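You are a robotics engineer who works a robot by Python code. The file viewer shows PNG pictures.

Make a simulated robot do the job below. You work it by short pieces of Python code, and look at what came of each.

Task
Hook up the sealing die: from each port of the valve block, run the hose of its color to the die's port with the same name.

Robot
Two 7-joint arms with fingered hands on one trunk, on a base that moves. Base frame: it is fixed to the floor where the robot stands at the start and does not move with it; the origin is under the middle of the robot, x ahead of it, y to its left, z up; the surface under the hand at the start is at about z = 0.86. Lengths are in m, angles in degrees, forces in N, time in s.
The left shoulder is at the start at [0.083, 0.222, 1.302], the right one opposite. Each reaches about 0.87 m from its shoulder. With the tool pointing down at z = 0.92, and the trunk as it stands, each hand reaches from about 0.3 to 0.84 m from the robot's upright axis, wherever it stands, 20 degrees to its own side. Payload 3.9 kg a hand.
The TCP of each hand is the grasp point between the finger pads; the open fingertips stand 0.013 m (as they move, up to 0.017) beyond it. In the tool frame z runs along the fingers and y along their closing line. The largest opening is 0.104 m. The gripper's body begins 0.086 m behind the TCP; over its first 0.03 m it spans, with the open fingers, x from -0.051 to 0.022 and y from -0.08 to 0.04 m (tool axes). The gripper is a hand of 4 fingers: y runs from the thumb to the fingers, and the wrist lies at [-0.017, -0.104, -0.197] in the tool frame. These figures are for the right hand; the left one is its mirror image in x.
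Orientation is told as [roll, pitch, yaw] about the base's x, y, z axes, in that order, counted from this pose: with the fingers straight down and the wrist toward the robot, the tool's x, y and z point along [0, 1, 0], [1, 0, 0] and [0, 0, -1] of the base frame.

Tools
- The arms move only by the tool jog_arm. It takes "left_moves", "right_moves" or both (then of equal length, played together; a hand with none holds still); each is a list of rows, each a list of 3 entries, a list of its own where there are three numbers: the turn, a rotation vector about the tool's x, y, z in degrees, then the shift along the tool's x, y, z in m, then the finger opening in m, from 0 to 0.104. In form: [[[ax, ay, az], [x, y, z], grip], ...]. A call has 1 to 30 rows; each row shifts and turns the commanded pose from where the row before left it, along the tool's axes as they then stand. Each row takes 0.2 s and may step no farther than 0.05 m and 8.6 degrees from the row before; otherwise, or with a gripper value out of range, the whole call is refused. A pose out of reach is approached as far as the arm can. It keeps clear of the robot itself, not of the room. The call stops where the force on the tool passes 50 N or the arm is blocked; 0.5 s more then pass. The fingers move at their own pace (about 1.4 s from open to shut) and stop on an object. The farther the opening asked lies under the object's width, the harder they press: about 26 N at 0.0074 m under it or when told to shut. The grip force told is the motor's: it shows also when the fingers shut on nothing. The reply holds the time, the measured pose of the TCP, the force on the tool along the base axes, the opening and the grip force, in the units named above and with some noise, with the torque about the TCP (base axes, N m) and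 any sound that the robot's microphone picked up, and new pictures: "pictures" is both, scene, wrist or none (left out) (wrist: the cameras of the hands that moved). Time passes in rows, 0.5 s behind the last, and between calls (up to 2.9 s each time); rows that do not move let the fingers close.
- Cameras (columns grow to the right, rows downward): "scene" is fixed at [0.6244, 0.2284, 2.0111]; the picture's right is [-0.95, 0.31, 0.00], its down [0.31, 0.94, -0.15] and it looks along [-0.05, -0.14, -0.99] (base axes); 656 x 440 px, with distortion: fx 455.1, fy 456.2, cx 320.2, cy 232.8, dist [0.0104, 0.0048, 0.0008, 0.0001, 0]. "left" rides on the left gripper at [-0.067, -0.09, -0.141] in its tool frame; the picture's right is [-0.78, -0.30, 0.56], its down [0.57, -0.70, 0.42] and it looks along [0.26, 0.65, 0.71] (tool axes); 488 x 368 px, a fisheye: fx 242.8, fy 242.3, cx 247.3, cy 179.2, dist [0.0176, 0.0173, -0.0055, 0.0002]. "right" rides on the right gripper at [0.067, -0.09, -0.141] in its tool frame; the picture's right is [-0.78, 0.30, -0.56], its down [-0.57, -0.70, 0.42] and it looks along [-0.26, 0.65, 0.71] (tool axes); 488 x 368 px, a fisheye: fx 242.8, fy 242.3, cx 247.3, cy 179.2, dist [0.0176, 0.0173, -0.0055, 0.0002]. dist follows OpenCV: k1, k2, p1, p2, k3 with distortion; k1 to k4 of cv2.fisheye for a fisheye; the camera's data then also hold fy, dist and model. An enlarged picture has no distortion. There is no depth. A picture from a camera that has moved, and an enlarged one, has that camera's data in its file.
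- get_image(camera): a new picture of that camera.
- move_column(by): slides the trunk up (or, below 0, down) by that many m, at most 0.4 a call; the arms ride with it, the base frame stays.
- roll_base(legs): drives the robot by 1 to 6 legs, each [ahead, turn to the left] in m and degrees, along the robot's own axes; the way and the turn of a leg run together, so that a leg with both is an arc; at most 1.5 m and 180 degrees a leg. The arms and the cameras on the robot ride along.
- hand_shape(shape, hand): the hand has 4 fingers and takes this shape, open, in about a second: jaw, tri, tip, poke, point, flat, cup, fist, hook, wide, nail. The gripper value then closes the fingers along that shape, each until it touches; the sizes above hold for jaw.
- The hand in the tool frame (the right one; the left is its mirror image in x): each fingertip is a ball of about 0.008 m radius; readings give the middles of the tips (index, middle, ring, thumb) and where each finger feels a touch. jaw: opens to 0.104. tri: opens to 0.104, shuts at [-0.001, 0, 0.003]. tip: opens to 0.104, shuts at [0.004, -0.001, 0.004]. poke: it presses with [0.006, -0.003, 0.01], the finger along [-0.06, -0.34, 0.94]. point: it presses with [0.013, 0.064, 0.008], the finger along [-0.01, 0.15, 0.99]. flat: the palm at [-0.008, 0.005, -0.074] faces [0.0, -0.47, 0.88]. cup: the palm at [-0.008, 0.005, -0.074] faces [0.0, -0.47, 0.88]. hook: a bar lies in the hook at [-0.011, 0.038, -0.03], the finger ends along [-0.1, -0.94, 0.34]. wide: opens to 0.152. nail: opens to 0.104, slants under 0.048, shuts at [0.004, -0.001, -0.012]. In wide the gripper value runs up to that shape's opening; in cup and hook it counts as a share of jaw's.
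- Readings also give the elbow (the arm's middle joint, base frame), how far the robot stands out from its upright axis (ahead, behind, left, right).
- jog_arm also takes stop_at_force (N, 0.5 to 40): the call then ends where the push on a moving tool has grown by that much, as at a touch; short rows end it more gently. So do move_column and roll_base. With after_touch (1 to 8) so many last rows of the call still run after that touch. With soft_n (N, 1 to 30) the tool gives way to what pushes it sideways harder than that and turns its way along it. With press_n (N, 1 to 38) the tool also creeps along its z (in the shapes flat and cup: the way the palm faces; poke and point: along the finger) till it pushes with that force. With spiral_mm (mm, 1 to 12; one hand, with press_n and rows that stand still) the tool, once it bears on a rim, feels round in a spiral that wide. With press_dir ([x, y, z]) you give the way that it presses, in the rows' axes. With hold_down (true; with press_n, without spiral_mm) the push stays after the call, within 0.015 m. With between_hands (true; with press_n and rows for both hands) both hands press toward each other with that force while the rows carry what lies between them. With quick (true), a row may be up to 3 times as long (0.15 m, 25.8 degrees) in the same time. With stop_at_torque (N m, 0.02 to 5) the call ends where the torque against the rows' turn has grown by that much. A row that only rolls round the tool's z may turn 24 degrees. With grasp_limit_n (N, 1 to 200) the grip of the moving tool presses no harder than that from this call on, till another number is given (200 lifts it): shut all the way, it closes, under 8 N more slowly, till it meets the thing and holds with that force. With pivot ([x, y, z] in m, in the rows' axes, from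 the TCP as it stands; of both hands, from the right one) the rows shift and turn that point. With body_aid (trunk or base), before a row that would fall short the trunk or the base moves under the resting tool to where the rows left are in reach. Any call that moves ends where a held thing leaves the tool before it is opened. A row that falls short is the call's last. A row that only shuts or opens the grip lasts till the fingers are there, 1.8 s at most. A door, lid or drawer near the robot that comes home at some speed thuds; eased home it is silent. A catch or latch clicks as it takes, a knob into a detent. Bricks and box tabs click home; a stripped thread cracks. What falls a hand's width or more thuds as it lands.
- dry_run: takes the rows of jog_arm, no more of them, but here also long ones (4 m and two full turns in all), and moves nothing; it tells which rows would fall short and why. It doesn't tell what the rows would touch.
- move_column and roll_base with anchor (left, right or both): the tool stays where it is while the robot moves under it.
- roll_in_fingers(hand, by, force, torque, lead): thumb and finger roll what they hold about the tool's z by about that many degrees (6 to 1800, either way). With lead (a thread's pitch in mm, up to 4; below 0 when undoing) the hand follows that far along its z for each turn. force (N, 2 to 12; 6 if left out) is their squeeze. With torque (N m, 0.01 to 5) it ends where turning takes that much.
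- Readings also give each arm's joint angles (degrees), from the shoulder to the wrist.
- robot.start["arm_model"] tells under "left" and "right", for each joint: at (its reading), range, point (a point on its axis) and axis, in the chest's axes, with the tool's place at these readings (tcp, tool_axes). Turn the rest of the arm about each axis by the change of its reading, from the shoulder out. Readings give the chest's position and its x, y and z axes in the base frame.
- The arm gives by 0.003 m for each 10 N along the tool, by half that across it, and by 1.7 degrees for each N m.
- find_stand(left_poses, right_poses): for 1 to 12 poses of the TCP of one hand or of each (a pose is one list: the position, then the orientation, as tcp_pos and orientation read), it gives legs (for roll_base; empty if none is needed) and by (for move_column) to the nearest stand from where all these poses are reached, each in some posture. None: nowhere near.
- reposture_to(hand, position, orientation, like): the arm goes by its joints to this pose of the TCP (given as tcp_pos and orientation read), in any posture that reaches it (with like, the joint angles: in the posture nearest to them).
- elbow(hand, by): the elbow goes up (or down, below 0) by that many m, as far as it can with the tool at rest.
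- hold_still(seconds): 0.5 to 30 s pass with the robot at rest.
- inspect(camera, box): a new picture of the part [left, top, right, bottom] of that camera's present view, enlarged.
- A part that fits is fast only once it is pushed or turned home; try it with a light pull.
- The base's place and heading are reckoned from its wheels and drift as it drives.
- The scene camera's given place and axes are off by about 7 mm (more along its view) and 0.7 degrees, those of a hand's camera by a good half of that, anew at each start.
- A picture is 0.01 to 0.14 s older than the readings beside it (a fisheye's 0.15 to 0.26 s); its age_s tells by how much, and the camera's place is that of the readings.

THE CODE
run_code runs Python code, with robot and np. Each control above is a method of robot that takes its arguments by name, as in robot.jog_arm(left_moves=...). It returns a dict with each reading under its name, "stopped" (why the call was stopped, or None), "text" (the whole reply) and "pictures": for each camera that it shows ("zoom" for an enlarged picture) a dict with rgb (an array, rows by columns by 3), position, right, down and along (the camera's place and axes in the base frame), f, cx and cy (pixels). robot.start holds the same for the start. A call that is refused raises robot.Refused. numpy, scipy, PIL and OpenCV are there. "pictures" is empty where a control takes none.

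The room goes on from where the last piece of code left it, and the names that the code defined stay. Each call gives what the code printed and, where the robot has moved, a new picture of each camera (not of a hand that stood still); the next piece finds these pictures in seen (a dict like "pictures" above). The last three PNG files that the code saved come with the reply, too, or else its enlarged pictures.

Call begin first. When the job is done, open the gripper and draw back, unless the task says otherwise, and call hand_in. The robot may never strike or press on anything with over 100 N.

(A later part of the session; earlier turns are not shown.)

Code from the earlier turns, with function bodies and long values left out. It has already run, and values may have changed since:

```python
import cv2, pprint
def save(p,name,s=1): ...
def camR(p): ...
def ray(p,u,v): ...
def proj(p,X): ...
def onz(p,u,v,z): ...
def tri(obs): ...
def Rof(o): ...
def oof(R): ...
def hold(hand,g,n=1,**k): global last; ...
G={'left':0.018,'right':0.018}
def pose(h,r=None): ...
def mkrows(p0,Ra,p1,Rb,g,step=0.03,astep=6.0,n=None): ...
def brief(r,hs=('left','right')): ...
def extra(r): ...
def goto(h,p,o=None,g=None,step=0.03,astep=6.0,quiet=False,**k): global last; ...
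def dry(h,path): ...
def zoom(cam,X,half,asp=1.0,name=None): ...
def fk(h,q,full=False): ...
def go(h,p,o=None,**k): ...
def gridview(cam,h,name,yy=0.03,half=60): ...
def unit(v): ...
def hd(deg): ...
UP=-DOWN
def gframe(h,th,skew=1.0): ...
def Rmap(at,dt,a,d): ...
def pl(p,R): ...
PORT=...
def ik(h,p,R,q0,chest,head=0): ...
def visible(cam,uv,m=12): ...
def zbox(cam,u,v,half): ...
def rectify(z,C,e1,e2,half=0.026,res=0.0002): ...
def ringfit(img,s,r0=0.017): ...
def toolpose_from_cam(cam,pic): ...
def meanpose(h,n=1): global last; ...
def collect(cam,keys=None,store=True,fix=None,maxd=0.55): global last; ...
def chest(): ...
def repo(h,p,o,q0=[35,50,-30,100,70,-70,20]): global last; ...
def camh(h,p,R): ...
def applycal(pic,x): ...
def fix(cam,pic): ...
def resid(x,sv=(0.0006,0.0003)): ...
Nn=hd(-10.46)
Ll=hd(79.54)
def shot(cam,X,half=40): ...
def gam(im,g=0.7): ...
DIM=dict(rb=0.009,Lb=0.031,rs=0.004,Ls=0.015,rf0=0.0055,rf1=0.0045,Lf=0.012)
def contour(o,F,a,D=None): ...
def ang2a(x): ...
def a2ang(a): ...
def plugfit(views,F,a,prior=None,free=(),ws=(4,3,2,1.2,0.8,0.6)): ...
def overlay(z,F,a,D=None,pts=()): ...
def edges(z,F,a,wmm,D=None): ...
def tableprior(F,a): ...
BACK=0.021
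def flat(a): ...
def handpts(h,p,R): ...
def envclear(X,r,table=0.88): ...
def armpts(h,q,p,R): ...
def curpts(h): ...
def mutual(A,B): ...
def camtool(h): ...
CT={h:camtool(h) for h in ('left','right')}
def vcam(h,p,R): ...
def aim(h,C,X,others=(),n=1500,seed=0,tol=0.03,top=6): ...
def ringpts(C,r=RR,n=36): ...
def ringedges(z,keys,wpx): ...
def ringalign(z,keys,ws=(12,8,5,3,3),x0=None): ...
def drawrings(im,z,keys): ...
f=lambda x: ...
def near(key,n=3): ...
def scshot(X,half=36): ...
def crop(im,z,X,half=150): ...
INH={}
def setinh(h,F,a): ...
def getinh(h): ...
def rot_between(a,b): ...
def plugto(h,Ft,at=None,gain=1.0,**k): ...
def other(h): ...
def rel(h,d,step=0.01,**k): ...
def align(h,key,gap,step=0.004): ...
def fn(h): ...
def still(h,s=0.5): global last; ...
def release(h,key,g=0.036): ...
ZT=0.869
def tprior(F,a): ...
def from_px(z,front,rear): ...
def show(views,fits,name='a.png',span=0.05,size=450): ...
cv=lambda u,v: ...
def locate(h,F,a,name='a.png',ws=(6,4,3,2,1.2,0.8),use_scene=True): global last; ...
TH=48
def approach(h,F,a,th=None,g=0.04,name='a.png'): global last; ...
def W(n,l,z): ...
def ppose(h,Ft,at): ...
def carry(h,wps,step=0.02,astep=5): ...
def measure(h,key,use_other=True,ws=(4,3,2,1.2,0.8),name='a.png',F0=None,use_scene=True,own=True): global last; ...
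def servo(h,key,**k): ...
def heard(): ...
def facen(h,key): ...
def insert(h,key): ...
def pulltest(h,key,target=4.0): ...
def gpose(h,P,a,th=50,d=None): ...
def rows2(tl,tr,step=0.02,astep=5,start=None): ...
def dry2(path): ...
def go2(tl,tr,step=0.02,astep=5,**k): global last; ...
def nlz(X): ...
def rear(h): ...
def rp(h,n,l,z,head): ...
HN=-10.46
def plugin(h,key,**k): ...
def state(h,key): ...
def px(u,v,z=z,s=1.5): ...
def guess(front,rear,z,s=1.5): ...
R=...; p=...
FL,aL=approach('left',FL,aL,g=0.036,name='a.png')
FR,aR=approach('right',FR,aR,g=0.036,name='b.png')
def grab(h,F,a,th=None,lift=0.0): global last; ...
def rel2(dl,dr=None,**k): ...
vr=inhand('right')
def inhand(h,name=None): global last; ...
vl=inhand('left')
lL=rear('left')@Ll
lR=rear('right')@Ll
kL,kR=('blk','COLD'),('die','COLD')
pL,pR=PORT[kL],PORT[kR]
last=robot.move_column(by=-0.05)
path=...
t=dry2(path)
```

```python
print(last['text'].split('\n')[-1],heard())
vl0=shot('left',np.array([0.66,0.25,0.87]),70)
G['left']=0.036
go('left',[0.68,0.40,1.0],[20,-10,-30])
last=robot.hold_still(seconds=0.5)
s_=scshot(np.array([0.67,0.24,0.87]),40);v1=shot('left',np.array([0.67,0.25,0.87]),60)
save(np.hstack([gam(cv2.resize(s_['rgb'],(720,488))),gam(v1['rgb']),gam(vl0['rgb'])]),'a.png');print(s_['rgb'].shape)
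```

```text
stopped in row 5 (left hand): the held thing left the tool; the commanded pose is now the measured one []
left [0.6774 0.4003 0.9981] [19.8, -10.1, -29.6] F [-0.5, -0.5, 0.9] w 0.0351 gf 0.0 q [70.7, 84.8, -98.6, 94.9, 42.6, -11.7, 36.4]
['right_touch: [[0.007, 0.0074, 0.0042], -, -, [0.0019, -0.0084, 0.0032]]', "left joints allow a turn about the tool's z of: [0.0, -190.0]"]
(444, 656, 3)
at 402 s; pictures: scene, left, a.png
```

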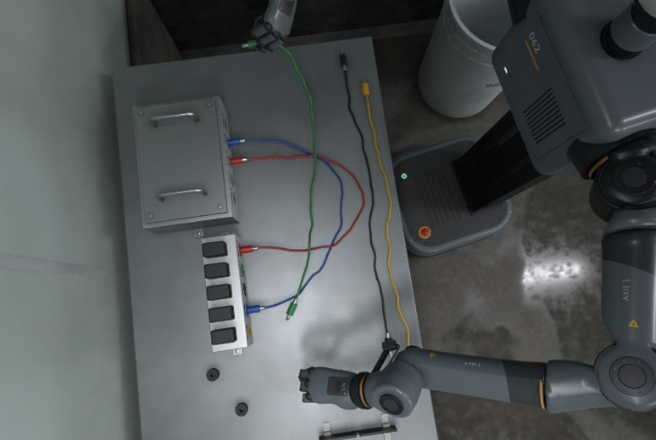

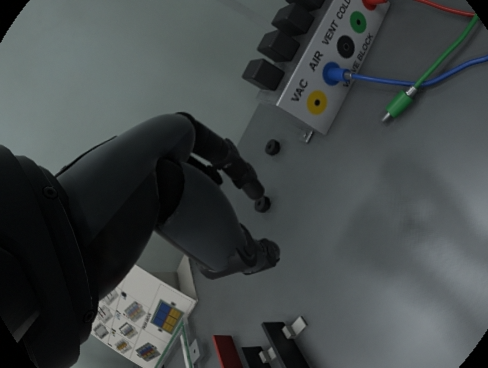

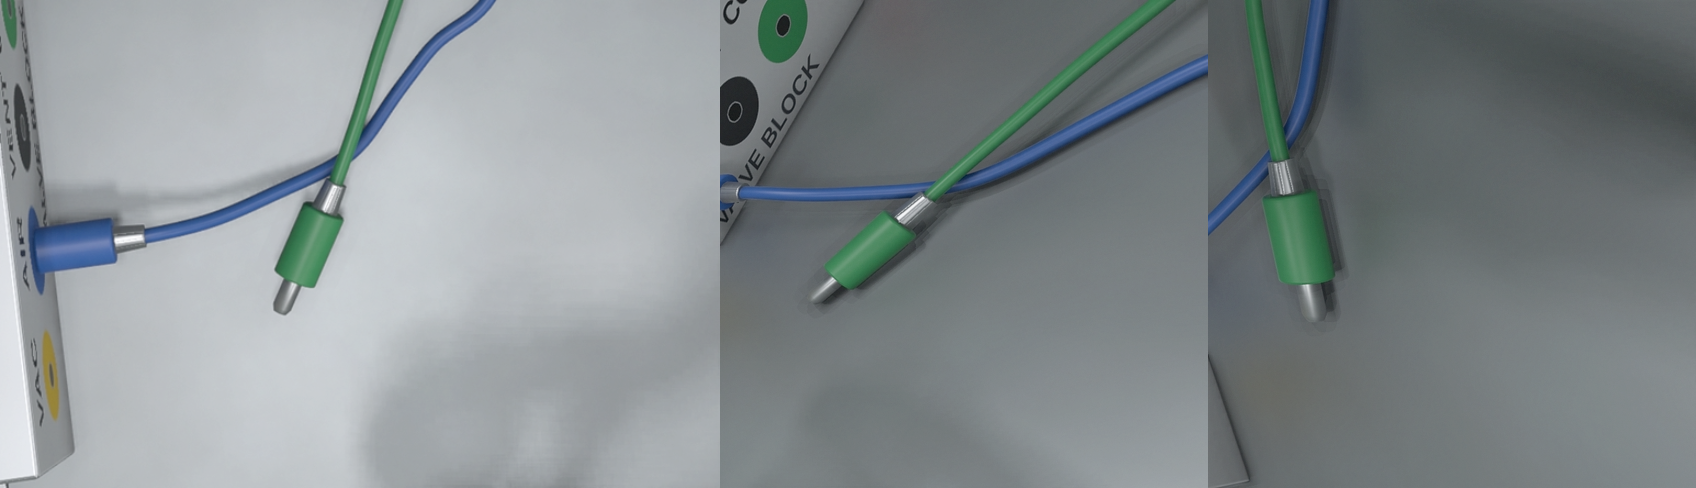

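```python
k=444/488
F,a=from_px(s_,(297*k,278*k),(324*k,209*k))
F,a,_,inl=plugfit([s_,v1,vl0],F,a,prior=lambda F,a:np.array([(F[2]-ZT)/0.002,a[2]/0.1]));print(F,nlz(F),np.degrees(a2ang(a)),inl)
show([s_,v1,vl0],[(F,a)],'b.png')
last=robot.elbow(hand='left',by=-0.16);brief(last,['left'])
af=flat(a);p,R=gpose('left',F-0.007*a,af,10)
print(envclear(*handpts('left',p+0.03*UP,R)),dry('left',[(p+0.08*UP,R),(p,R)]))
```

```text
Traceback (most recent call last):
  File "code73", line 4, in <module>
    F,a,_,inl=plugfit([s_,v1,vl0],F,a,prior=lambda F,a:np.array([(F[2]-ZT)/0.002,a[2]/0.1]));print(F,nlz(F),np.degrees(a2ang(a)),inl)
              ~~~~~~~^^^^^^^^^^^^^^^^^^^^^^^^^^^^^^^^^^^^^^^^^^^^^^^^^^^^^^^^^^^^^^^^^^^^^^^
  File "code24", line 49, in plugfit
    so=least_squares(f,x,x_scale=np.r_[[0.001]*3,0.05,0.05,[0.001]*len(free)],max_nfev=15);x=so.x
  File "code24", line 46, in f
    p=proj(z,contour(z['position'],x[:3],ang2a(x[3:5]),D(x))[0]);out.append(((p-e)*n).sum(1)/sc*wt/(0.2*max(w,1)))
                                                                              ~^~
ValueError: operands could not be broadcast together with shapes (66,2) (67,2)
at 402 s; pictures: none, as the robot has not moved
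```

```python
def contour(o,F,a,D=None):
    D=D or DIM;v=o-F;w=unit(v-a*(v@a));t=np.cross(a,w);dist=np.linalg.norm(v-a*(v@a));ax=v@a
    P=[];Q=[];tag=[]
    def side(s0,s1,r0,r1,n,name):
        for sg in (1,-1):
            for f in np.linspace(0,1,n):
                r=r0+(r1-r0)*f;c=r/dist;e=c*w+sg*np.sqrt(1-c*c)*t
                p=F+a*(s0+(s1-s0)*f)+r*e;P.append(p);Q.append(p+e*0.001);tag.append(name)
    side(-D['Lb']+0.002,-0.002,D['rb'],D['rb'],12,'body')
    hid=(D['rb'])*max(0,-ax)/dist
    side(min(0.002+hid,D['Ls']-D['rs']-0.001),D['Ls']-D['rs'],D['rs'],D['rs'],5,'stem')
    side(-D['Lb']-D['Lf']+0.001,-D['Lb']-0.006,D['rf1'],D['rf0']*0.5+D['rf1']*0.5,4,'fer')
    for s,sg in ((0,1),(-D['Lb'],-1)):
        facing=(ax-s)*sg>0
        for an in np.radians([-70,-58,-46,-35,35,46,58,70] if facing else [-65,-50,-38,-14,14,38,50,65]):
            e=(-w if facing else w)*np.cos(an)+t*np.sin(an);rr=0.001
            c=F+a*(s-sg*rr)+(D['rb']-rr)*e;vv=unit(c-o);tt=np.cross(a,e);nn=unit(np.cross(tt,vv));nn*=np.sign(nn@a*sg)
            P.append(c+nn*rr);Q.append(c+nn*(rr+0.001));tag.append('cap')
    c=F+a*(D['Ls']-D['rs']);vv=unit(c-o);a2=unit(a-vv*(a@vv));t2=np.cross(vv,a2)
    for an in np.radians(np.linspace(-70,70,7)):
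        e=a2*np.cos(an)+t2*np.sin(an);P.append(c+D['rs']*e);Q.append(c+(D['rs']+0.001)*e);tag.append('tip')
    return np.array(P),np.array(Q),tag
k=444/488
F,a=from_px(s_,(297*k,278*k),(324*k,209*k))
F,a,_,inl=plugfit([s_,v1,vl0],F,a,prior=lambda F,a:np.array([(F[2]-ZT)/0.002,a[2]/0.1]));print(F,nlz(F),np.degrees(a2ang(a)),inl)
show([s_,v1,vl0],[(F,a)],'b.png')
last=robot.elbow(hand='left',by=-0.16);brief(last,['left'])
af=flat(a);p,R=gpose('left',F-0.007*a,af,10)
print(envclear(*handpts('left',p+0.04*UP,R)),dry('left',[(p+0.08*UP,R),(p,R)]))
```

```text
[0.6998 0.2433 0.8709] [0.644  0.3663 0.8709] [48.0973 -4.9743] [0.66, 0.4, 0.45]
left [0.6775 0.4004 0.9978] [20.0, -10.0, -29.8] F [-0.2, -0.5, -0.7] w 0.0351 gf 0.0 q [22.6, 61.6, -22.4, 94.4, 52.0, -44.0, -8.7]
0.017153784101084493 every row is in reach
left fingertips at the last pose, as now bent (base frame): [[0.716, 0.22, 0.873], [0.696, 0.243, 0.925], [0.701, 0.26, 0.936], [0.676, 0.253, 0.875]]
at 404 s; pictures: scene, b.png
```

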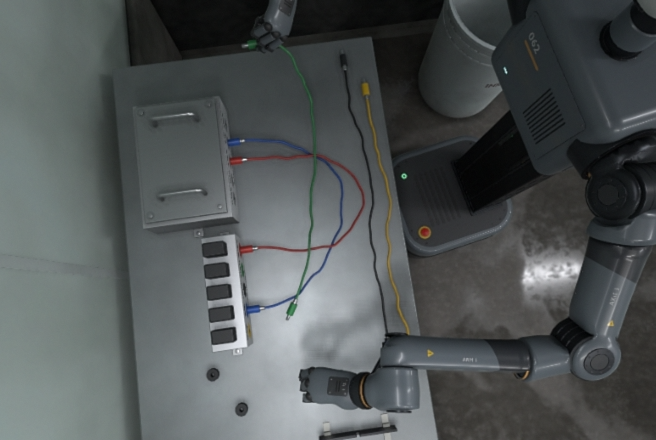

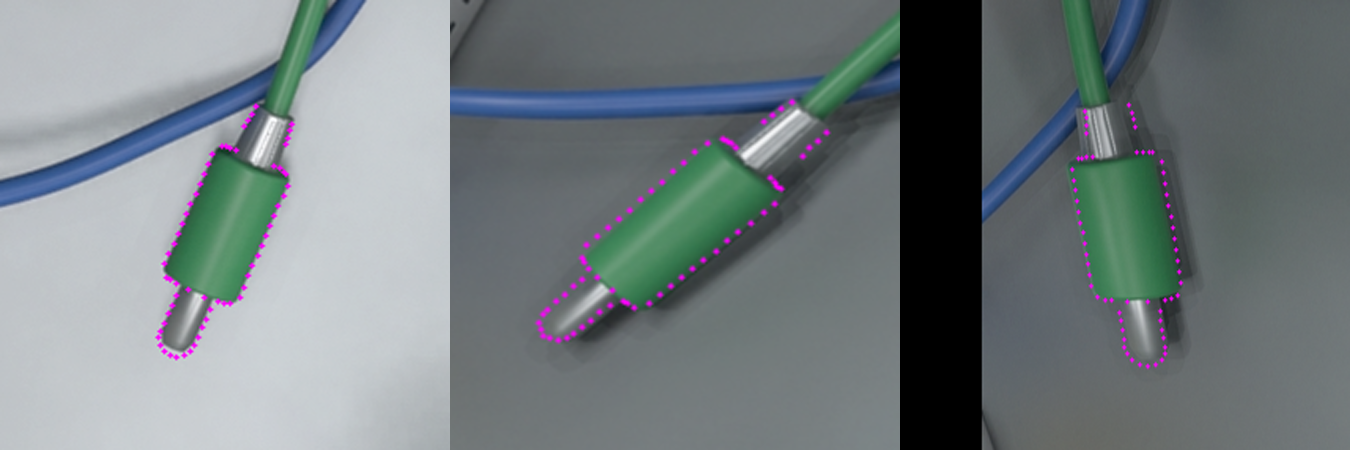

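```python
go('right',*rp('right',0.585,-0.285,0.925,-25),step=0.015)
go('right',*rp('right',0.575,-0.19,0.925,-25),step=0.008)
last=robot.hold_still(seconds=0.5)
s_=scshot(np.array([0.69,0.27,0.87]),40);v1=shot('left',np.array([0.69,0.27,0.87]),60)
save(np.hstack([gam(cv2.resize(s_['rgb'],(720,488))),gam(v1['rgb'])]),'a.png')
```

```text
right [ 0.5396 -0.3987  0.932 ] [-46.9, -7.9, 60.1] F [0.2, -0.4, -0.6] w 0.0147 gf 13.5 q [-17.1, 73.8, -18.1, 106.2, -11.3, 1.1, 19.5]
['right_touch: [[0.0079, 0.0061, 0.0033], -, -, [0.0043, -0.0102, 0.0039]]', "right joints allow a turn about the tool's z of: [70.0, -250.0]"]
right [ 0.5492 -0.2994  0.9302] [-46.6, -7.7, 59.8] F [-0.5, -0.2, -0.2] w 0.0139 gf 11.8 q [-5.6, 70.5, -31.5, 115.0, -12.7, -15.7, 19.5]
['right_touch: [[0.0076, 0.0068, 0.0045], -, -, [0.0027, -0.0103, 0.0036]]', "right joints allow a turn about the tool's z of: [60.0, -250.0]"]
at 410 s; pictures: scene, right, a.png
```

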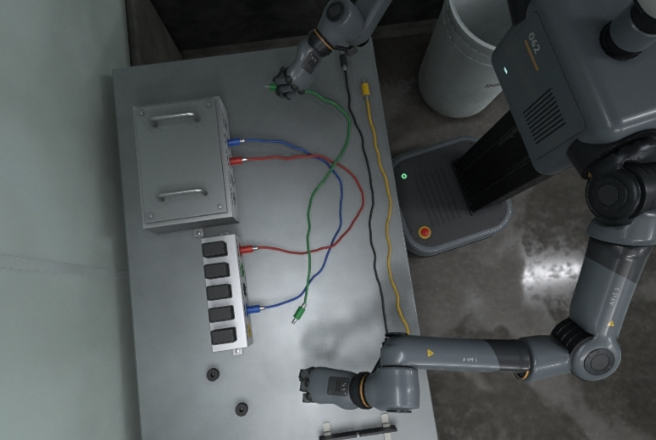

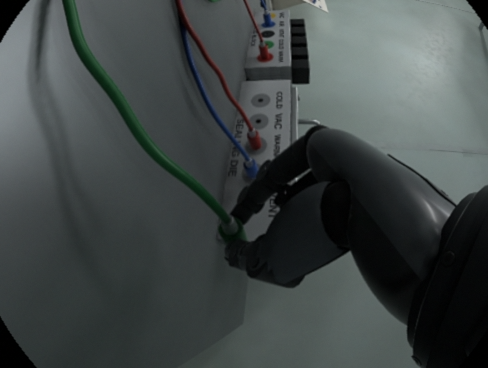

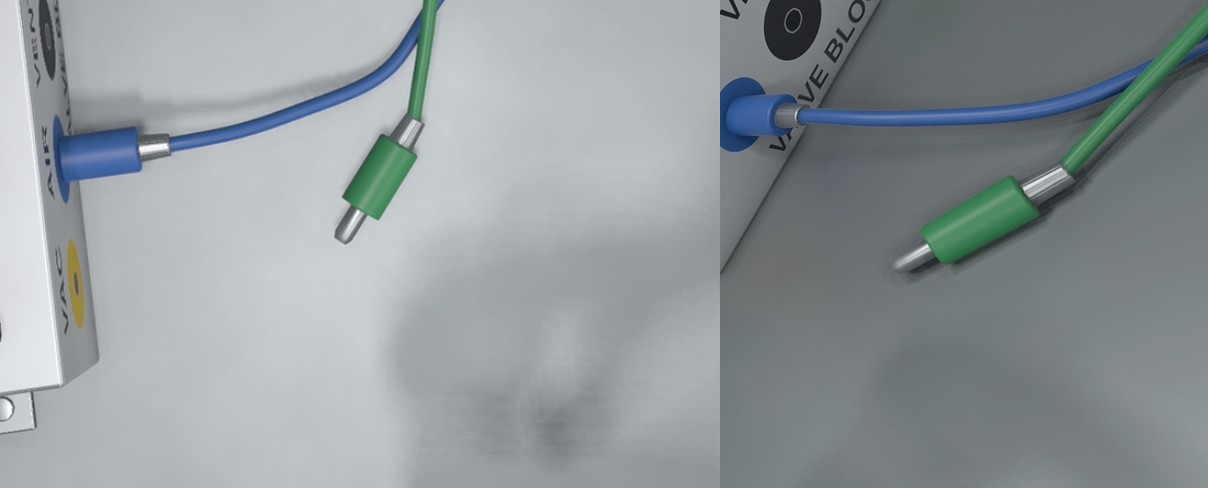

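```python
print(INH['right'])
v=inhand('right');print(INH['right'],last['right_fingertips'],last['right_width'])
save(np.hstack([overlay(vr,*(lambda p,R:(p+R@INH['right'][0],R@INH['right'][1]))(*(lambda Rr:(vr['position']-Rr@CT['right'][0],Rr))(camR(vr)@CT['right'][1].T))),overlay(v,*getinh('right'))]),'a.png',1.5)
```

```text
(array([-0.0102,  0.0028,  0.0213]), array([-0.673 ,  0.087 ,  0.7345]))
right inhand [-27.5   1.4] [0.62] face ahead 25.0 below 2.1 gf 11.8
(array([-0.0111,  0.0023,  0.0236]), array([-0.7004,  0.0512,  0.7119])) [[0.0079, 0.0113, 0.0041], [-0.0111, -0.002, -0.0582], [-0.0306, -0.0039, -0.0651], [0.0006, -0.0153, 0.0021]] 0.0139
at 410 s; pictures: scene, a.png
```

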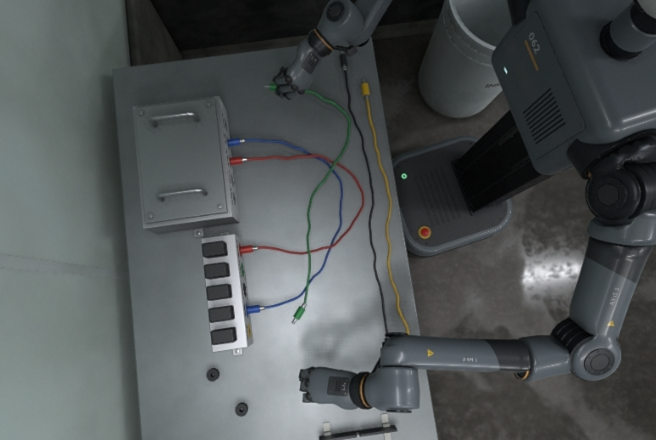

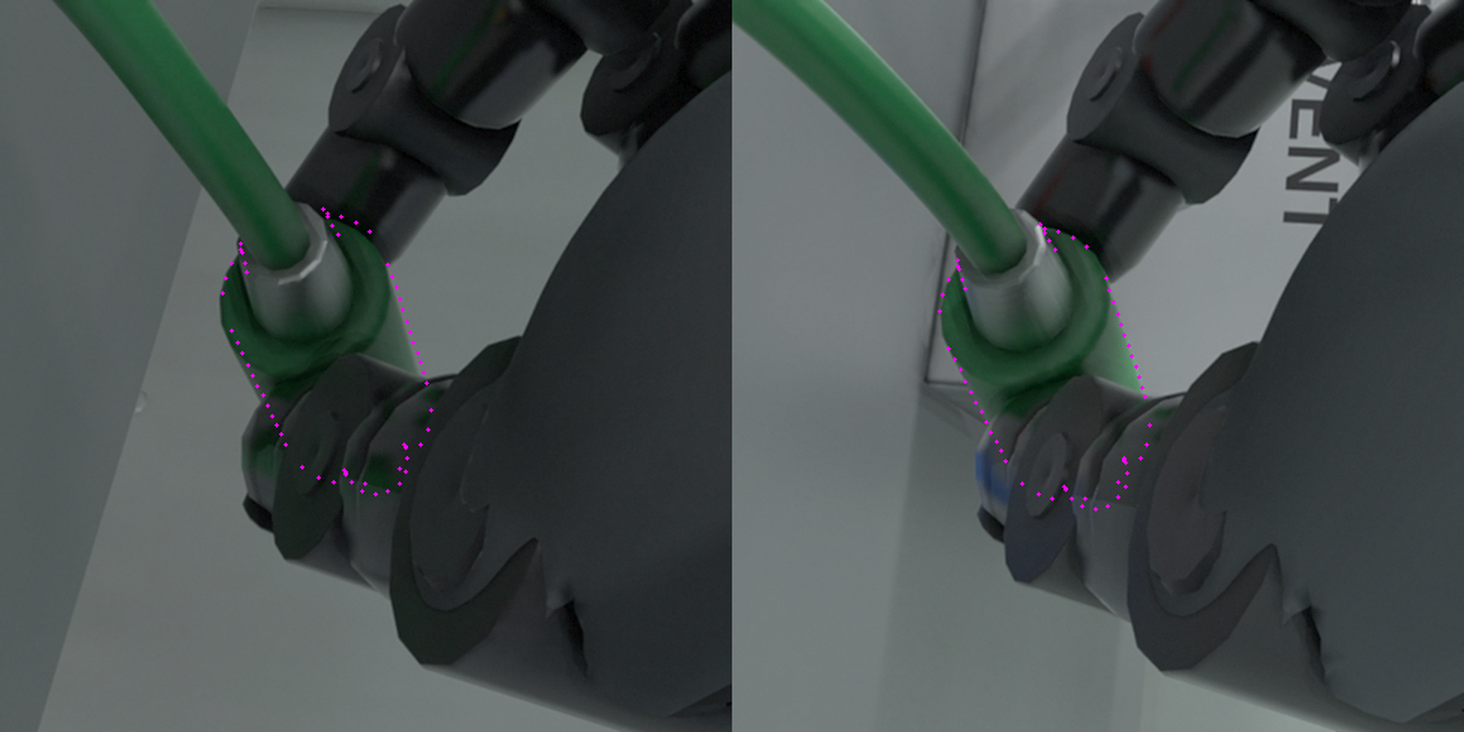

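```python
F,a=from_px(s_,(361*k,208*k),(399*k,143*k))
F,a,_,inl=plugfit([s_,v1],F,a,prior=lambda F,a:np.array([(F[2]-ZT)/0.002,a[2]/0.05]));print(F,nlz(F),np.degrees(a2ang(a)),inl)
show([s_,v1],[(F,a)],'b.png')
FL,aL=approach('left',F,flat(a),g=0.032)
```

```text
[0.6868 0.2566 0.8705] [0.6288 0.3771 0.8705] [40.3018  3.1103] [0.65, 0.62]
elbow [0.1863, 0.3922, 1.0592] q [19.0, 40.9, -35.8, 99.8, -5.7, -45.2, 3.6]
refit [0.6891 0.2564 0.8696] [ 2.27   -0.2629 -0.9269] [39.5  0.1] [0.74] elbow [0.1763, 0.3744, 1.0444]
at 415 s; pictures: scene, left, b.png, a.png
```

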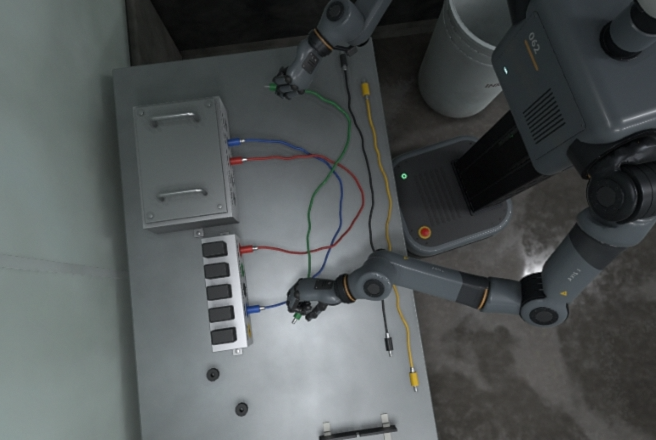

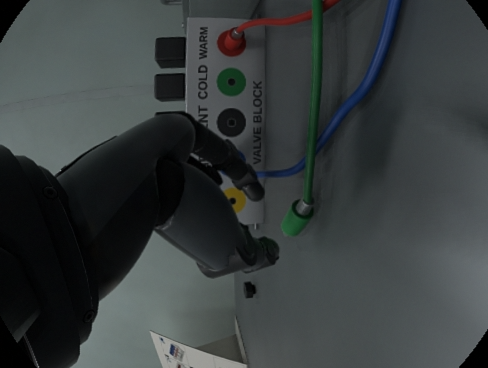

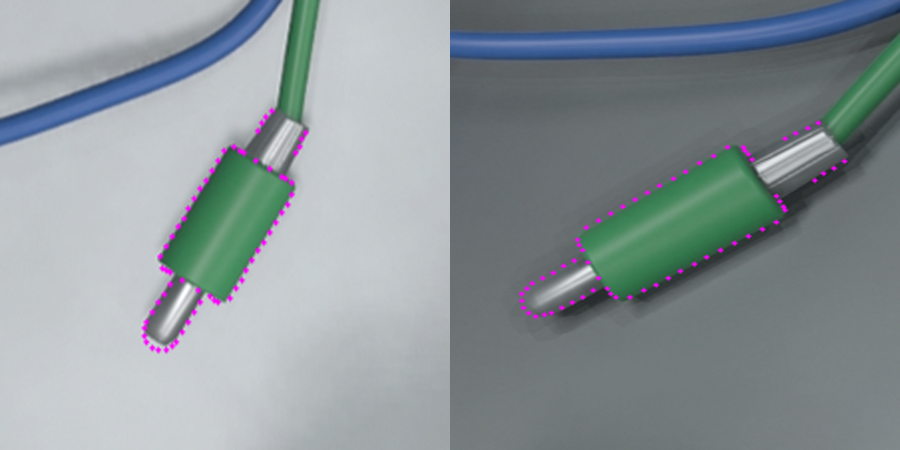

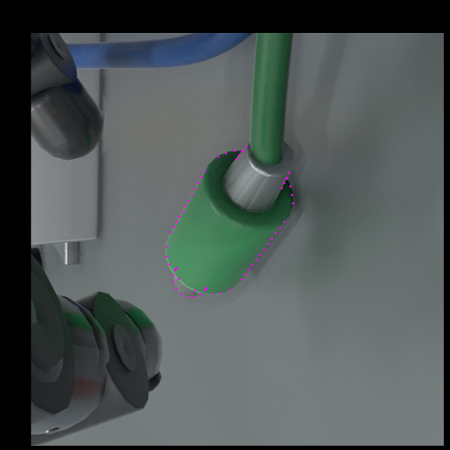

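```python
grab('left',FL-0.001*aL,aL,lift=0.04);v1=inhand('left')
carry('left',[(W(0.665,0.365,0.935),hd(10))],step=0.012,astep=4);v2=inhand('left')
carry('left',[(W(0.685,pL@Ll,0.932),hd(HN))],step=0.012,astep=4);v3=inhand('left')
save(np.hstack([gam(v['rgb']) for v in (v1,v2,v3)]),'a.png')
```

```text
touch at [ 0.1 -0.5 -0.1] tips above axis [-1.0, 0.4] ['left_touch: [[-0.0132, 0.0241, 0.0134], -, -, -]'] [0.5, 1.0, 0.9]
closed 0.0121 25.2 ['left_touch: [[-0.0065, 0.0073, 0.0044], -, -, [0.0046, -0.0082, 0.0024]]']
lifted 0.0071 26.0 [0.3, 0.0, -0.2] ['left_touch: [[-0.0048, 0.0052, 0.0036], -, -, [0.0068, -0.008, 0.0022]]'] None
left inhand [36.6 -0.6] [0.45] face ahead 23.6 below -1.3 gf 25.8
[0.6967 0.2349 0.9374] w 0.0067 gf 26.0 [-0.1, -0.2, -0.3] q [ 32.  60. -55.  93.  22. -11. -11.] None []
left inhand [ 5.5 -0.5] [0.48] face ahead 24.9 below -0.1 gf 26.0
[0.6959 0.1155 0.9372] w 0.0066 gf 25.9 [-0.2, 1.3, -0.3] q [ 48.  55. -73.  90.  29.  -4. -15.] None []
left inhand [-14.4  -1.1] [0.4] face ahead 25.3 below -1.4 gf 25.9
at 428 s; pictures: scene, left, a.png
```

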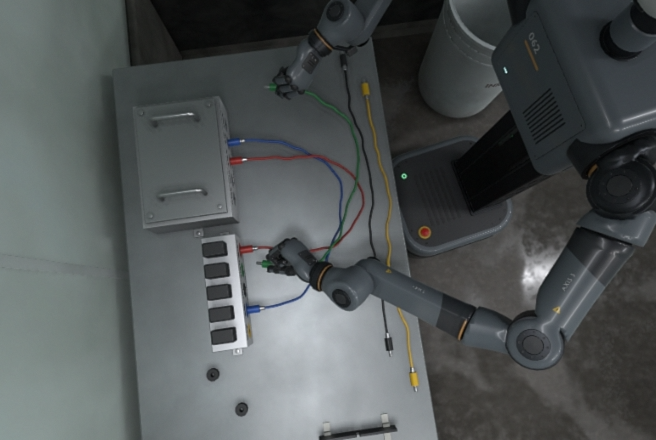

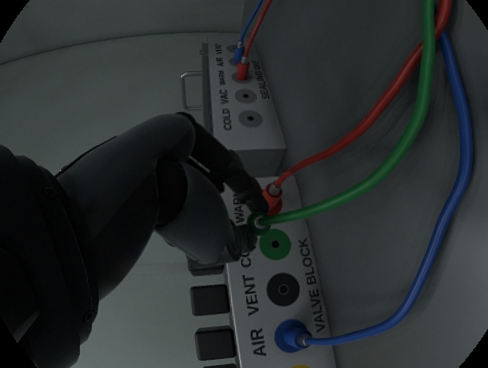

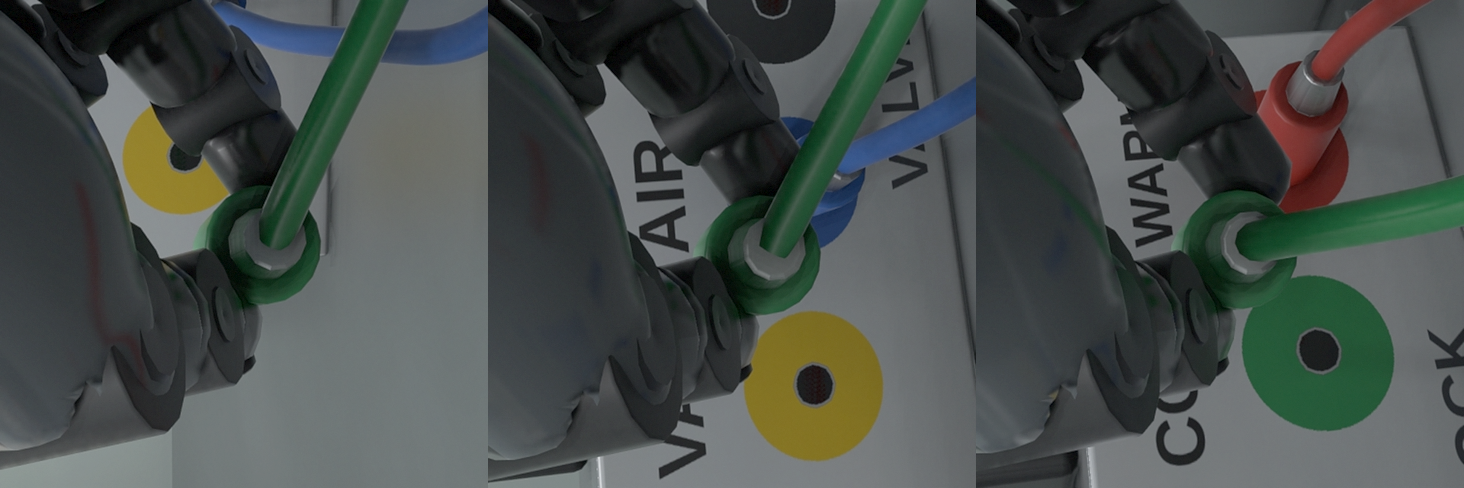

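```python
p,R=pose('left')
go('left',*gpose('left',W(0.63,0.37,0.935),hd(20),TH),step=0.012,astep=4)
go('left',*gpose('left',W(0.60,0.41,0.89),hd(55),TH),step=0.012,astep=4)
rel('left',-0.025*UP,step=0.002,stop_at_force=2,quiet=True);print(last['stopped'],last['left_tcp_pos'])
Pm=pose('left')[0]
G['left']=0.04;hold('left',0.04,3)
rel('left',0.05*UP,step=0.012,quiet=True)
last=robot.hold_still(seconds=1)
s_=scshot(Pm,40);v1=shot('left',Pm*[1,1,0]+[0,0,ZT],60)
save(np.hstack([gam(cv2.resize(s_['rgb'],(720,488))),gam(v1['rgb'])]),'a.png')
```

```text
left [0.6839 0.2517 0.9408] [47.8, -7.3, -62.9] F [-0.2, -0.4, 0.5] w 0.0068 gf 25.7 q [24.9, 57.3, -46.5, 96.4, 14.4, -19.6, -5.7]
['left_touch: [[-0.0051, 0.0054, 0.004], -, -, [0.0066, -0.008, 0.0014]]', 'right_touch: [[0.0079, 0.0062, 0.0044], -, -, [0.0037, -0.009, 0.0037]]', "left joints allow a turn about the tool's z of: [240.0, -50.0]"]
left [0.6653 0.2914 0.8926] [47.7, -7.7, -27.9] F [0.3, 0.3, -0.4] w 0.0064 gf 25.7 q [14.4, 30.9, -30.8, 87.7, -22.7, -46.0, 14.0]
['left_touch: [[-0.0052, 0.0057, 0.0044], -, -, [0.0066, -0.0074, 0.0025]]', 'right_touch: [[0.008, 0.0071, 0.005], -, -, [0.0021, -0.009, 0.0045]]', "left joints allow a turn about the tool's z of: [220.0, -140.0]"]
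stopped in row 12 (left hand): the force on the tool changed by as much as was asked; the commanded pose now lies on the row's line, as far along as the tool got [0.6648, 0.2933, 0.8763]
at 440 s; pictures: scene, left, a.png
```

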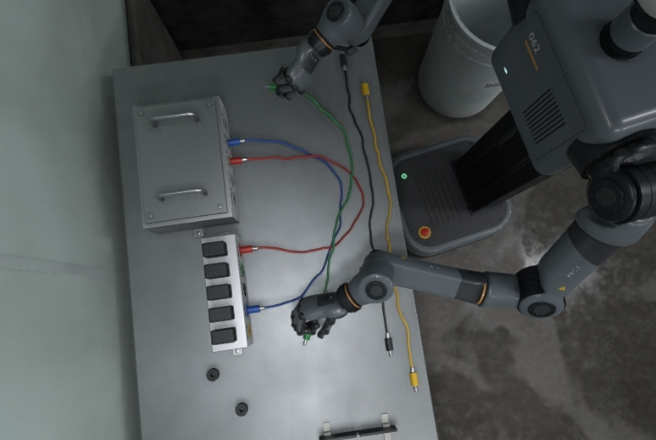

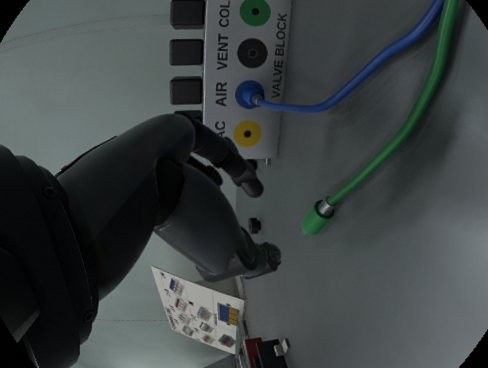

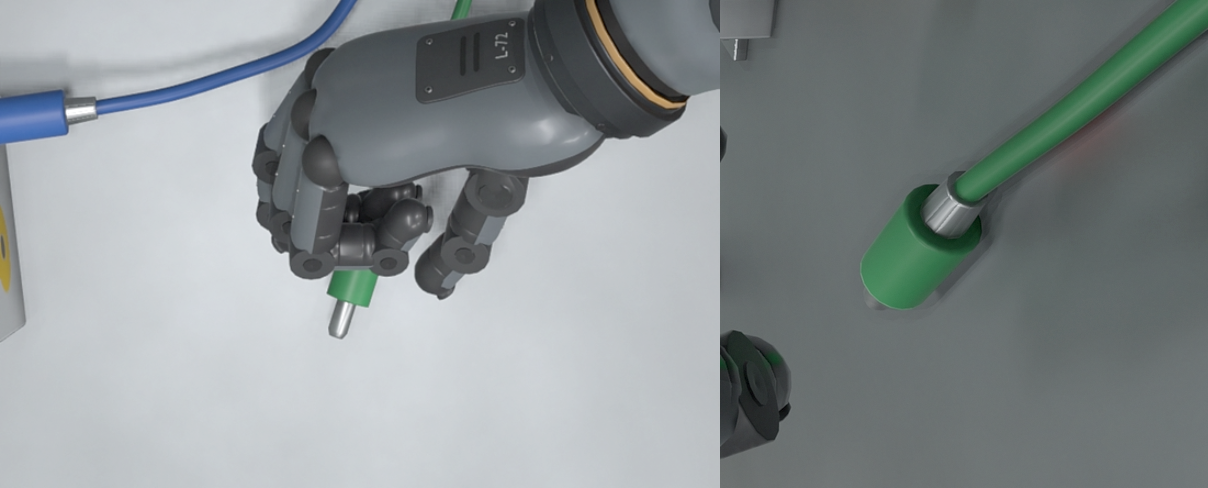

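```python
def grab(h,F,a,th=None,lift=0.0,lim=12):
    global last
    th=th or TH
    p,R=gpose(h,F-BACK*a,a,th)
    goto(h,p+0.013*UP,R,step=0.01,quiet=True,stop_at_force=3);assert not last['stopped'],last['text']
    goto(h,p-0.006*UP,R,step=0.002,stop_at_force=3,quiet=True)
    pp,RR=pose(h);tips=[pp+RR@np.array(last[h+'_fingertips'][i]) for i in (0,3)]
    tch=lambda:[e for e in extra(last) if e.startswith(h+'_touch')]
    print('touch at',((pp-p)*1e3).round(1),'tips above axis',[float(round((t[2]-F[2])*1e3,1)) for t in tips],tch(),last[h+'_ft_force'])
    assert (pp-p)[2]<0.005,'stopped high'
    rel(h,0.0007*UP,quiet=True)
    G[h]=0.02;hold(h,0.02,1,grasp_limit_n=lim);G[h]=0.0;hold(h,0.0,3)
    print('closed',last[h+'_width'],last[h+'_grip_force'],tch())
    setinh(h,F,a)
    if lift:
        rel(h,lift*UP,step=0.008,quiet=True)
        print('lifted',last[h+'_width'],last[h+'_grip_force'],last[h+'_ft_force'],tch(),last['stopped'])
A=onz(s_,348*k,302*k,ZT);B=onz(s_,338*k,337*k,ZT);a=unit(B-A)
F,a,_,inl=plugfit([s_,v1],A,a,prior=tprior,ws=(5,3,2,1.2,0.8));print(F,nlz(F),np.degrees(a2ang(a)),inl)
FL,aL=approach('left',F,flat(a),g=0.036,name='b.png')
grab('left',FL-0.001*aL,aL,lift=0.03);v1=inhand('left','c.png')
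```

```text
[0.6791 0.3115 0.8694] [0.6112 0.4297 0.8694] [53.9429  0.6433] [0.48, 0.51]
elbow [0.179, 0.3705, 1.0393] q [15.9, 34.4, -28.8, 96.9, -14.6, -52.9, 6.6]
refit [0.6814 0.3122 0.8687] [ 2.3558  0.6991 -0.733 ] [53.7  0.1] [0.74] elbow [0.169, 0.355, 1.0293]
touch at [-1.2  0.2  1.8] tips above axis [0.6, 1.7] ['left_touch: [-, -, -, [-0.0036, -0.0306, 0.0128]]'] [0.2, 0.7, 1.2]
closed 0.0187 5.4 ['left_touch: [[-0.0079, 0.0081, 0.0067], -, -, [-0.0027, -0.0113, 0.0034]]']
lifted 0.0182 5.3 [-0.4, 0.3, 0.5] ['left_touch: [[-0.0051, 0.0069, 0.0039], -, -, [-0.0037, -0.0105, 0.003]]'] None
left inhand [55.1  7.1] [0.6] face ahead 22.3 below -1.3 gf 5.4
at 451 s; pictures: scene, left, b.png, c.png
```

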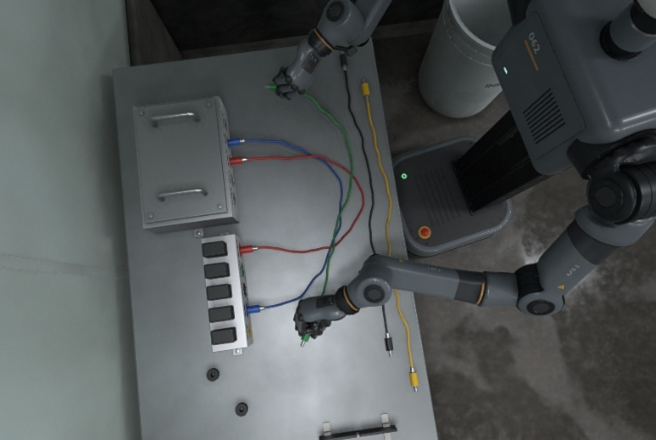

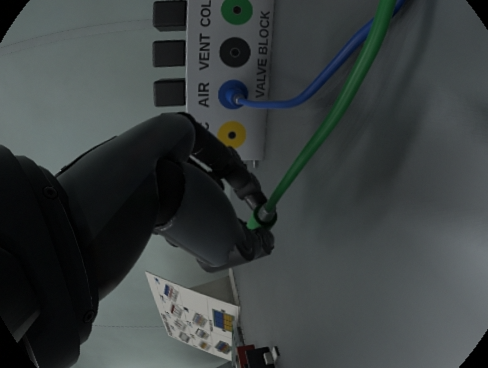

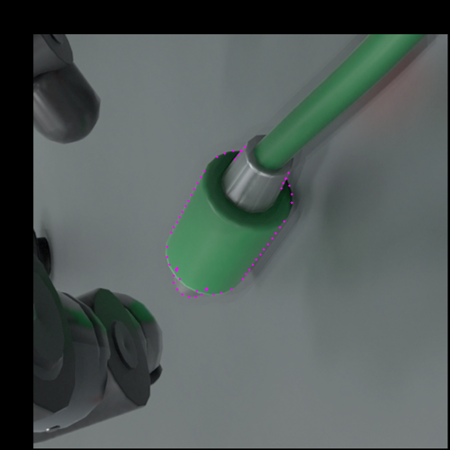

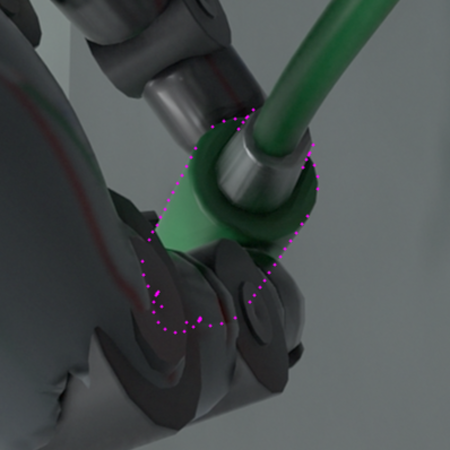

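```python
hold('left',0.0,3,grasp_limit_n=24);print(last['left_grip_force'],last['left_width'],extra(last))
v1=inhand('left')
carry('left',[(W(0.665,0.365,0.932),hd(10))],step=0.012,astep=4);v2=inhand('left')
carry('left',[(W(0.685,pL@Ll,0.93),hd(HN))],step=0.012,astep=4);v3=inhand('left')
save(np.hstack([gam(v['rgb']) for v in (v1,v2,v3)]),'a.png');print(oof(pose('left')[1]))
```

```text
10.8 0.0153 ['left_mean force: [-0.26, -0.4, -0.13]', 'left_touch: [[-0.0066, 0.007, 0.0044], -, -, [-0.0022, -0.0111, 0.0033]]', 'right_mean force: [-0.49, -0.08, -0.11]', 'right_touch: [[0.0076, 0.007, 0.0055], -, -, [0.003, -0.009, 0.0047]]', "left joints allow a turn about the tool's z of: [220.0, -150.0]"]
left inhand [44.7  0.1] [0.62] face ahead 20.5 below 1.5 gf 10.8
[0.6994 0.2352 0.9402] w 0.0137 gf 11.3 [0.1, 0.4, 0.0] q [ 27.  53. -46.  94.  18. -21. -12.] None []
left inhand [10.7 -0.5] [0.63] face ahead 22.1 below 0.1 gf 11.1
[0.6956 0.12   0.9352] w 0.0136 gf 11.7 [0.4, 0.1, -0.3] q [ 47.  55. -71.  92.  37.  -6. -22.] None []
left inhand [0.9 8. ] [0.6] face ahead 22.8 below 0.2 gf 11.2
[ 48.1  -7.6 -85.2]
at 458 s; pictures: scene, left, a.png
```

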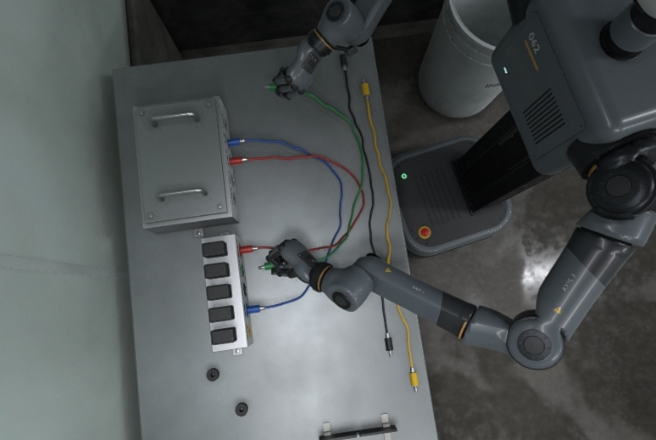

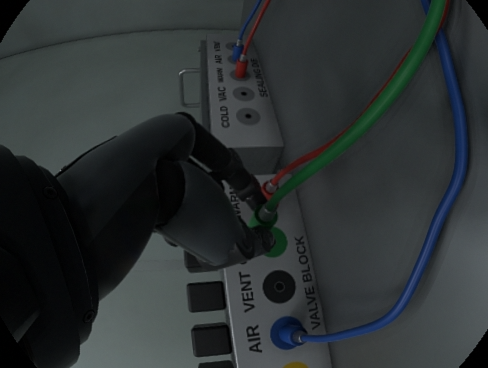

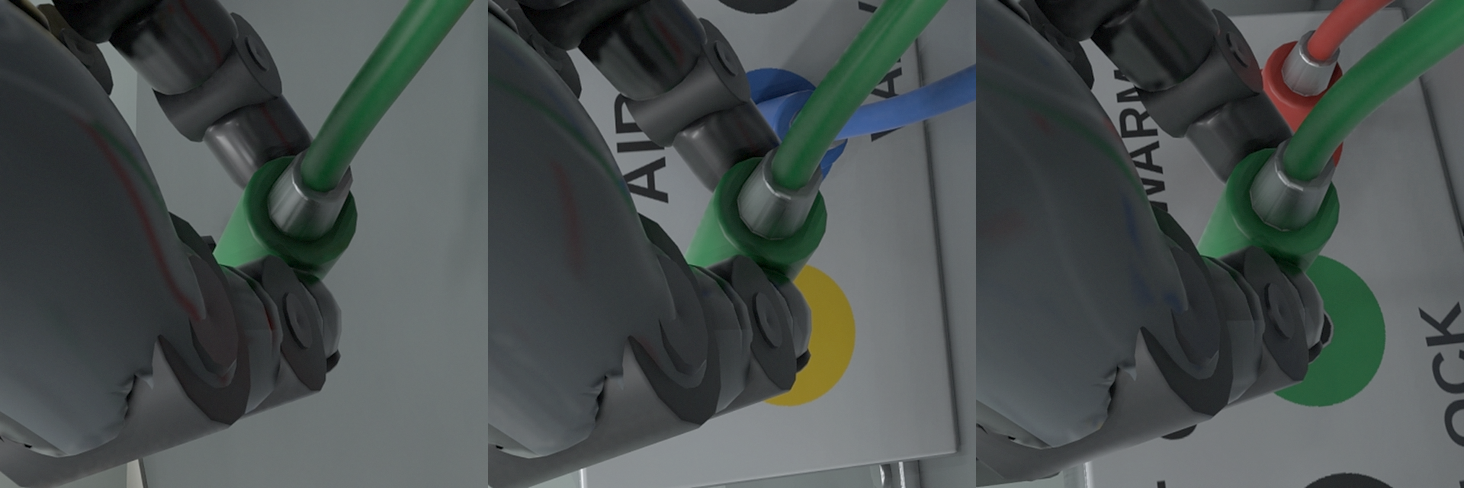

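```python
go('right',*rp('right',0.615,-0.17,0.98,HN),step=0.012,astep=4)
F,a,V=measure('left',kL,ws=(5,4,3,2,1.2,0.8))
```

```text
right [ 0.5912 -0.2836  0.9889] [-45.2, -7.8, 76.9] F [0.0, -0.2, -0.5] w 0.0142 gf 11.7 q [22.8, 87.5, -54.1, 110.1, 1.6, 4.7, 19.5]
['left_touch: [[-0.0071, 0.0074, 0.0044], -, -, [-0.0033, -0.0101, 0.0032]]', 'right_touch: [[0.0075, 0.0073, 0.0045], -, -, [0.0032, -0.0088, 0.0045]]', "right joints allow a turn about the tool's z of: [90.0, -250.0]"]
rings [(105, array([-0.4, -0.1])), (100, array([-0.2, -0.1])), (129, array([ 0.1, -2.4]))] inl [0.58, 0.51, 0.57]
tip n -40.3 l 2.9 z 27.0 mm | face n -56.2 | yaw 2.9 pitch 2.0 gf 10.4 w 0.0136
at 461 s; pictures: scene, right, a.png
```

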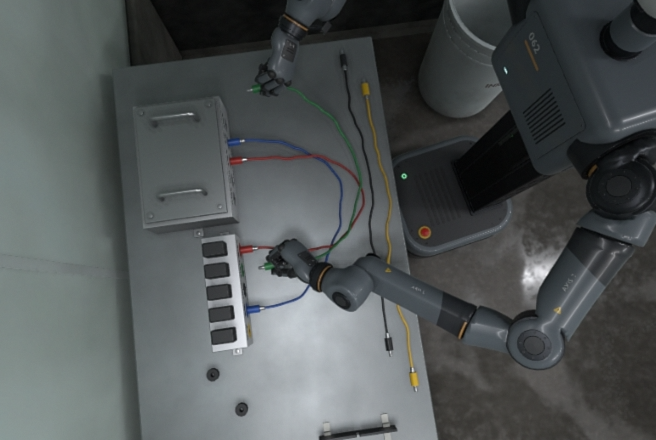

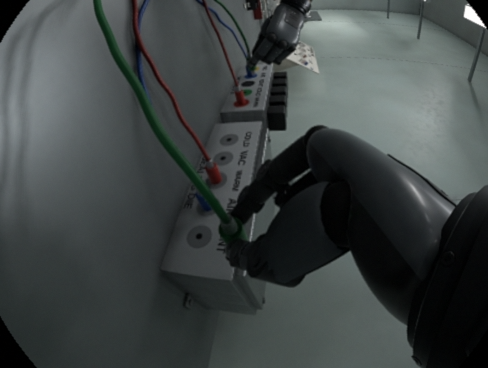

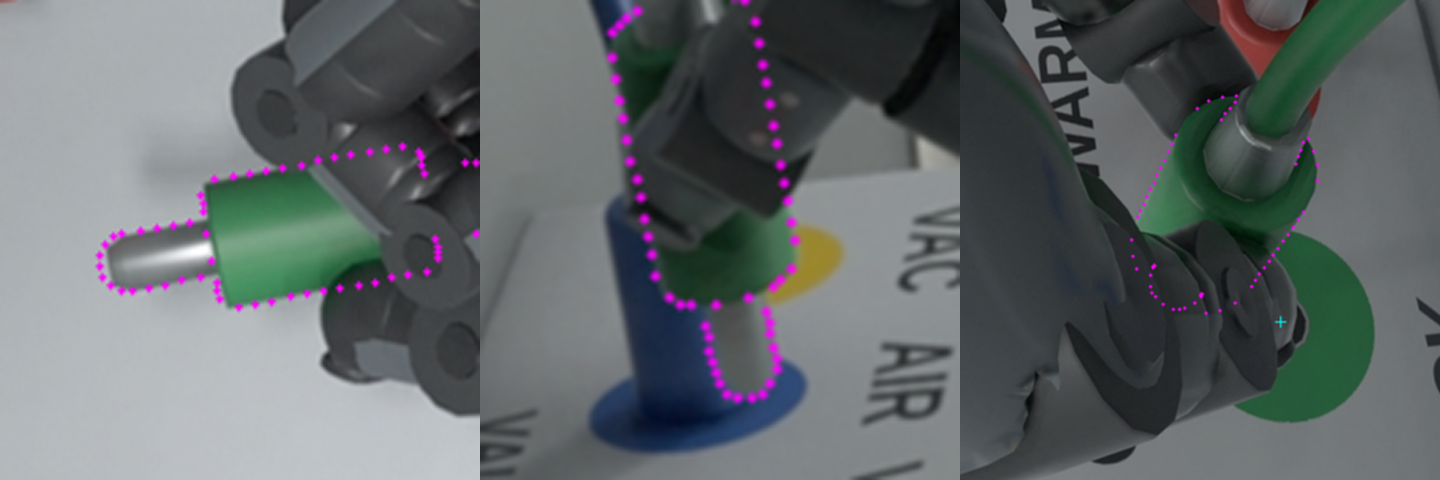

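```python
plugto('left',pL-0.045*Nn,Nn,step=0.008,stop_at_force=4,quiet=True);print(last['stopped'])
F,a,V=measure('left',kL)
ok=plugin('left',kL)
```

```text
None
rings [(105, array([-0.4, -0.2])), (100, array([-0.2, -0.3])), (113, array([-1.3, -1.1]))] inl [0.52, 0.45, 0.52]
tip n -30.4 l 1.0 z 1.0 mm | face n -46.4 | yaw -0.1 pitch 0.3 gf 10.8 w 0.0138
rings [(107, array([-0.5, -0.2])), (99, array([-0.2, -0.5])), (101, array([ 0.5, -0.9]))] inl [0.55, 0.43, 0.6]
tip n -9.3 l -0.0 z 1.2 mm | face n -25.3 | yaw 0.3 pitch 0.6 gf 10.9 w 0.0138
rings [(107, array([-0.5, -0.2])), (94, array([-0.2, -0.5])), (96, array([ 0.3, -2.4]))] inl [0.48, 0.48, 0.58]
tip n -3.6 l -0.6 z 0.1 mm | face n -19.6 | yaw 0.3 pitch 0.9 gf 10.6 w 0.0138
centred True
face n -8.6 l -0.2 z -1.1 F [-3.8  1.1 -0.2] gf 24.4 []  []
face n -4.8 l 1.0 z -2.2 F [-5.1  0.3  0.1] gf 24.1 []  []
face n -4.8 l 0.5 z -1.9 F [-6.1  1.8  0.3] gf 24.7 []  []
face n -4.2 l 1.0 z -0.9 F [-7.1  0.   0.6] gf 24.5 []  []
face n -3.3 l 1.5 z -0.7 F [-9.6  1.2 -0.3] gf 24.1 []  []
face n -1.2 l -0.7 z -0.8 F [-12.4  -0.4  -0.1] gf 24.2 []  []
face n 1.1 l 0.6 z 0.3 F [-9.9  1.5  0.1] gf 23.6 ['heard: snap']  []
snapped True
[-9.7  0.7  1. ]
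pull [(-3.7, np.float64(1.0)), (-0.6, np.float64(0.8)), (1.9, np.float64(0.4)), (2.7, np.float64(-0.0)), (4.0, np.float64(0.4)), (6.7, np.float64(0.1))]
holds True
rings [(100, array([-0.4, -0.2])), (92, array([ 0.2, -0. ])), (93, array([-0.4, -1.6]))] inl [0.43, 0.45, 0.57]
tip n 15.3 l 0.4 z 0.5 mm | face n -0.7 | yaw 0.1 pitch 2.1 gf 24.6 w 0.0123
at 481 s; pictures: scene, left, a.png, b.png
```

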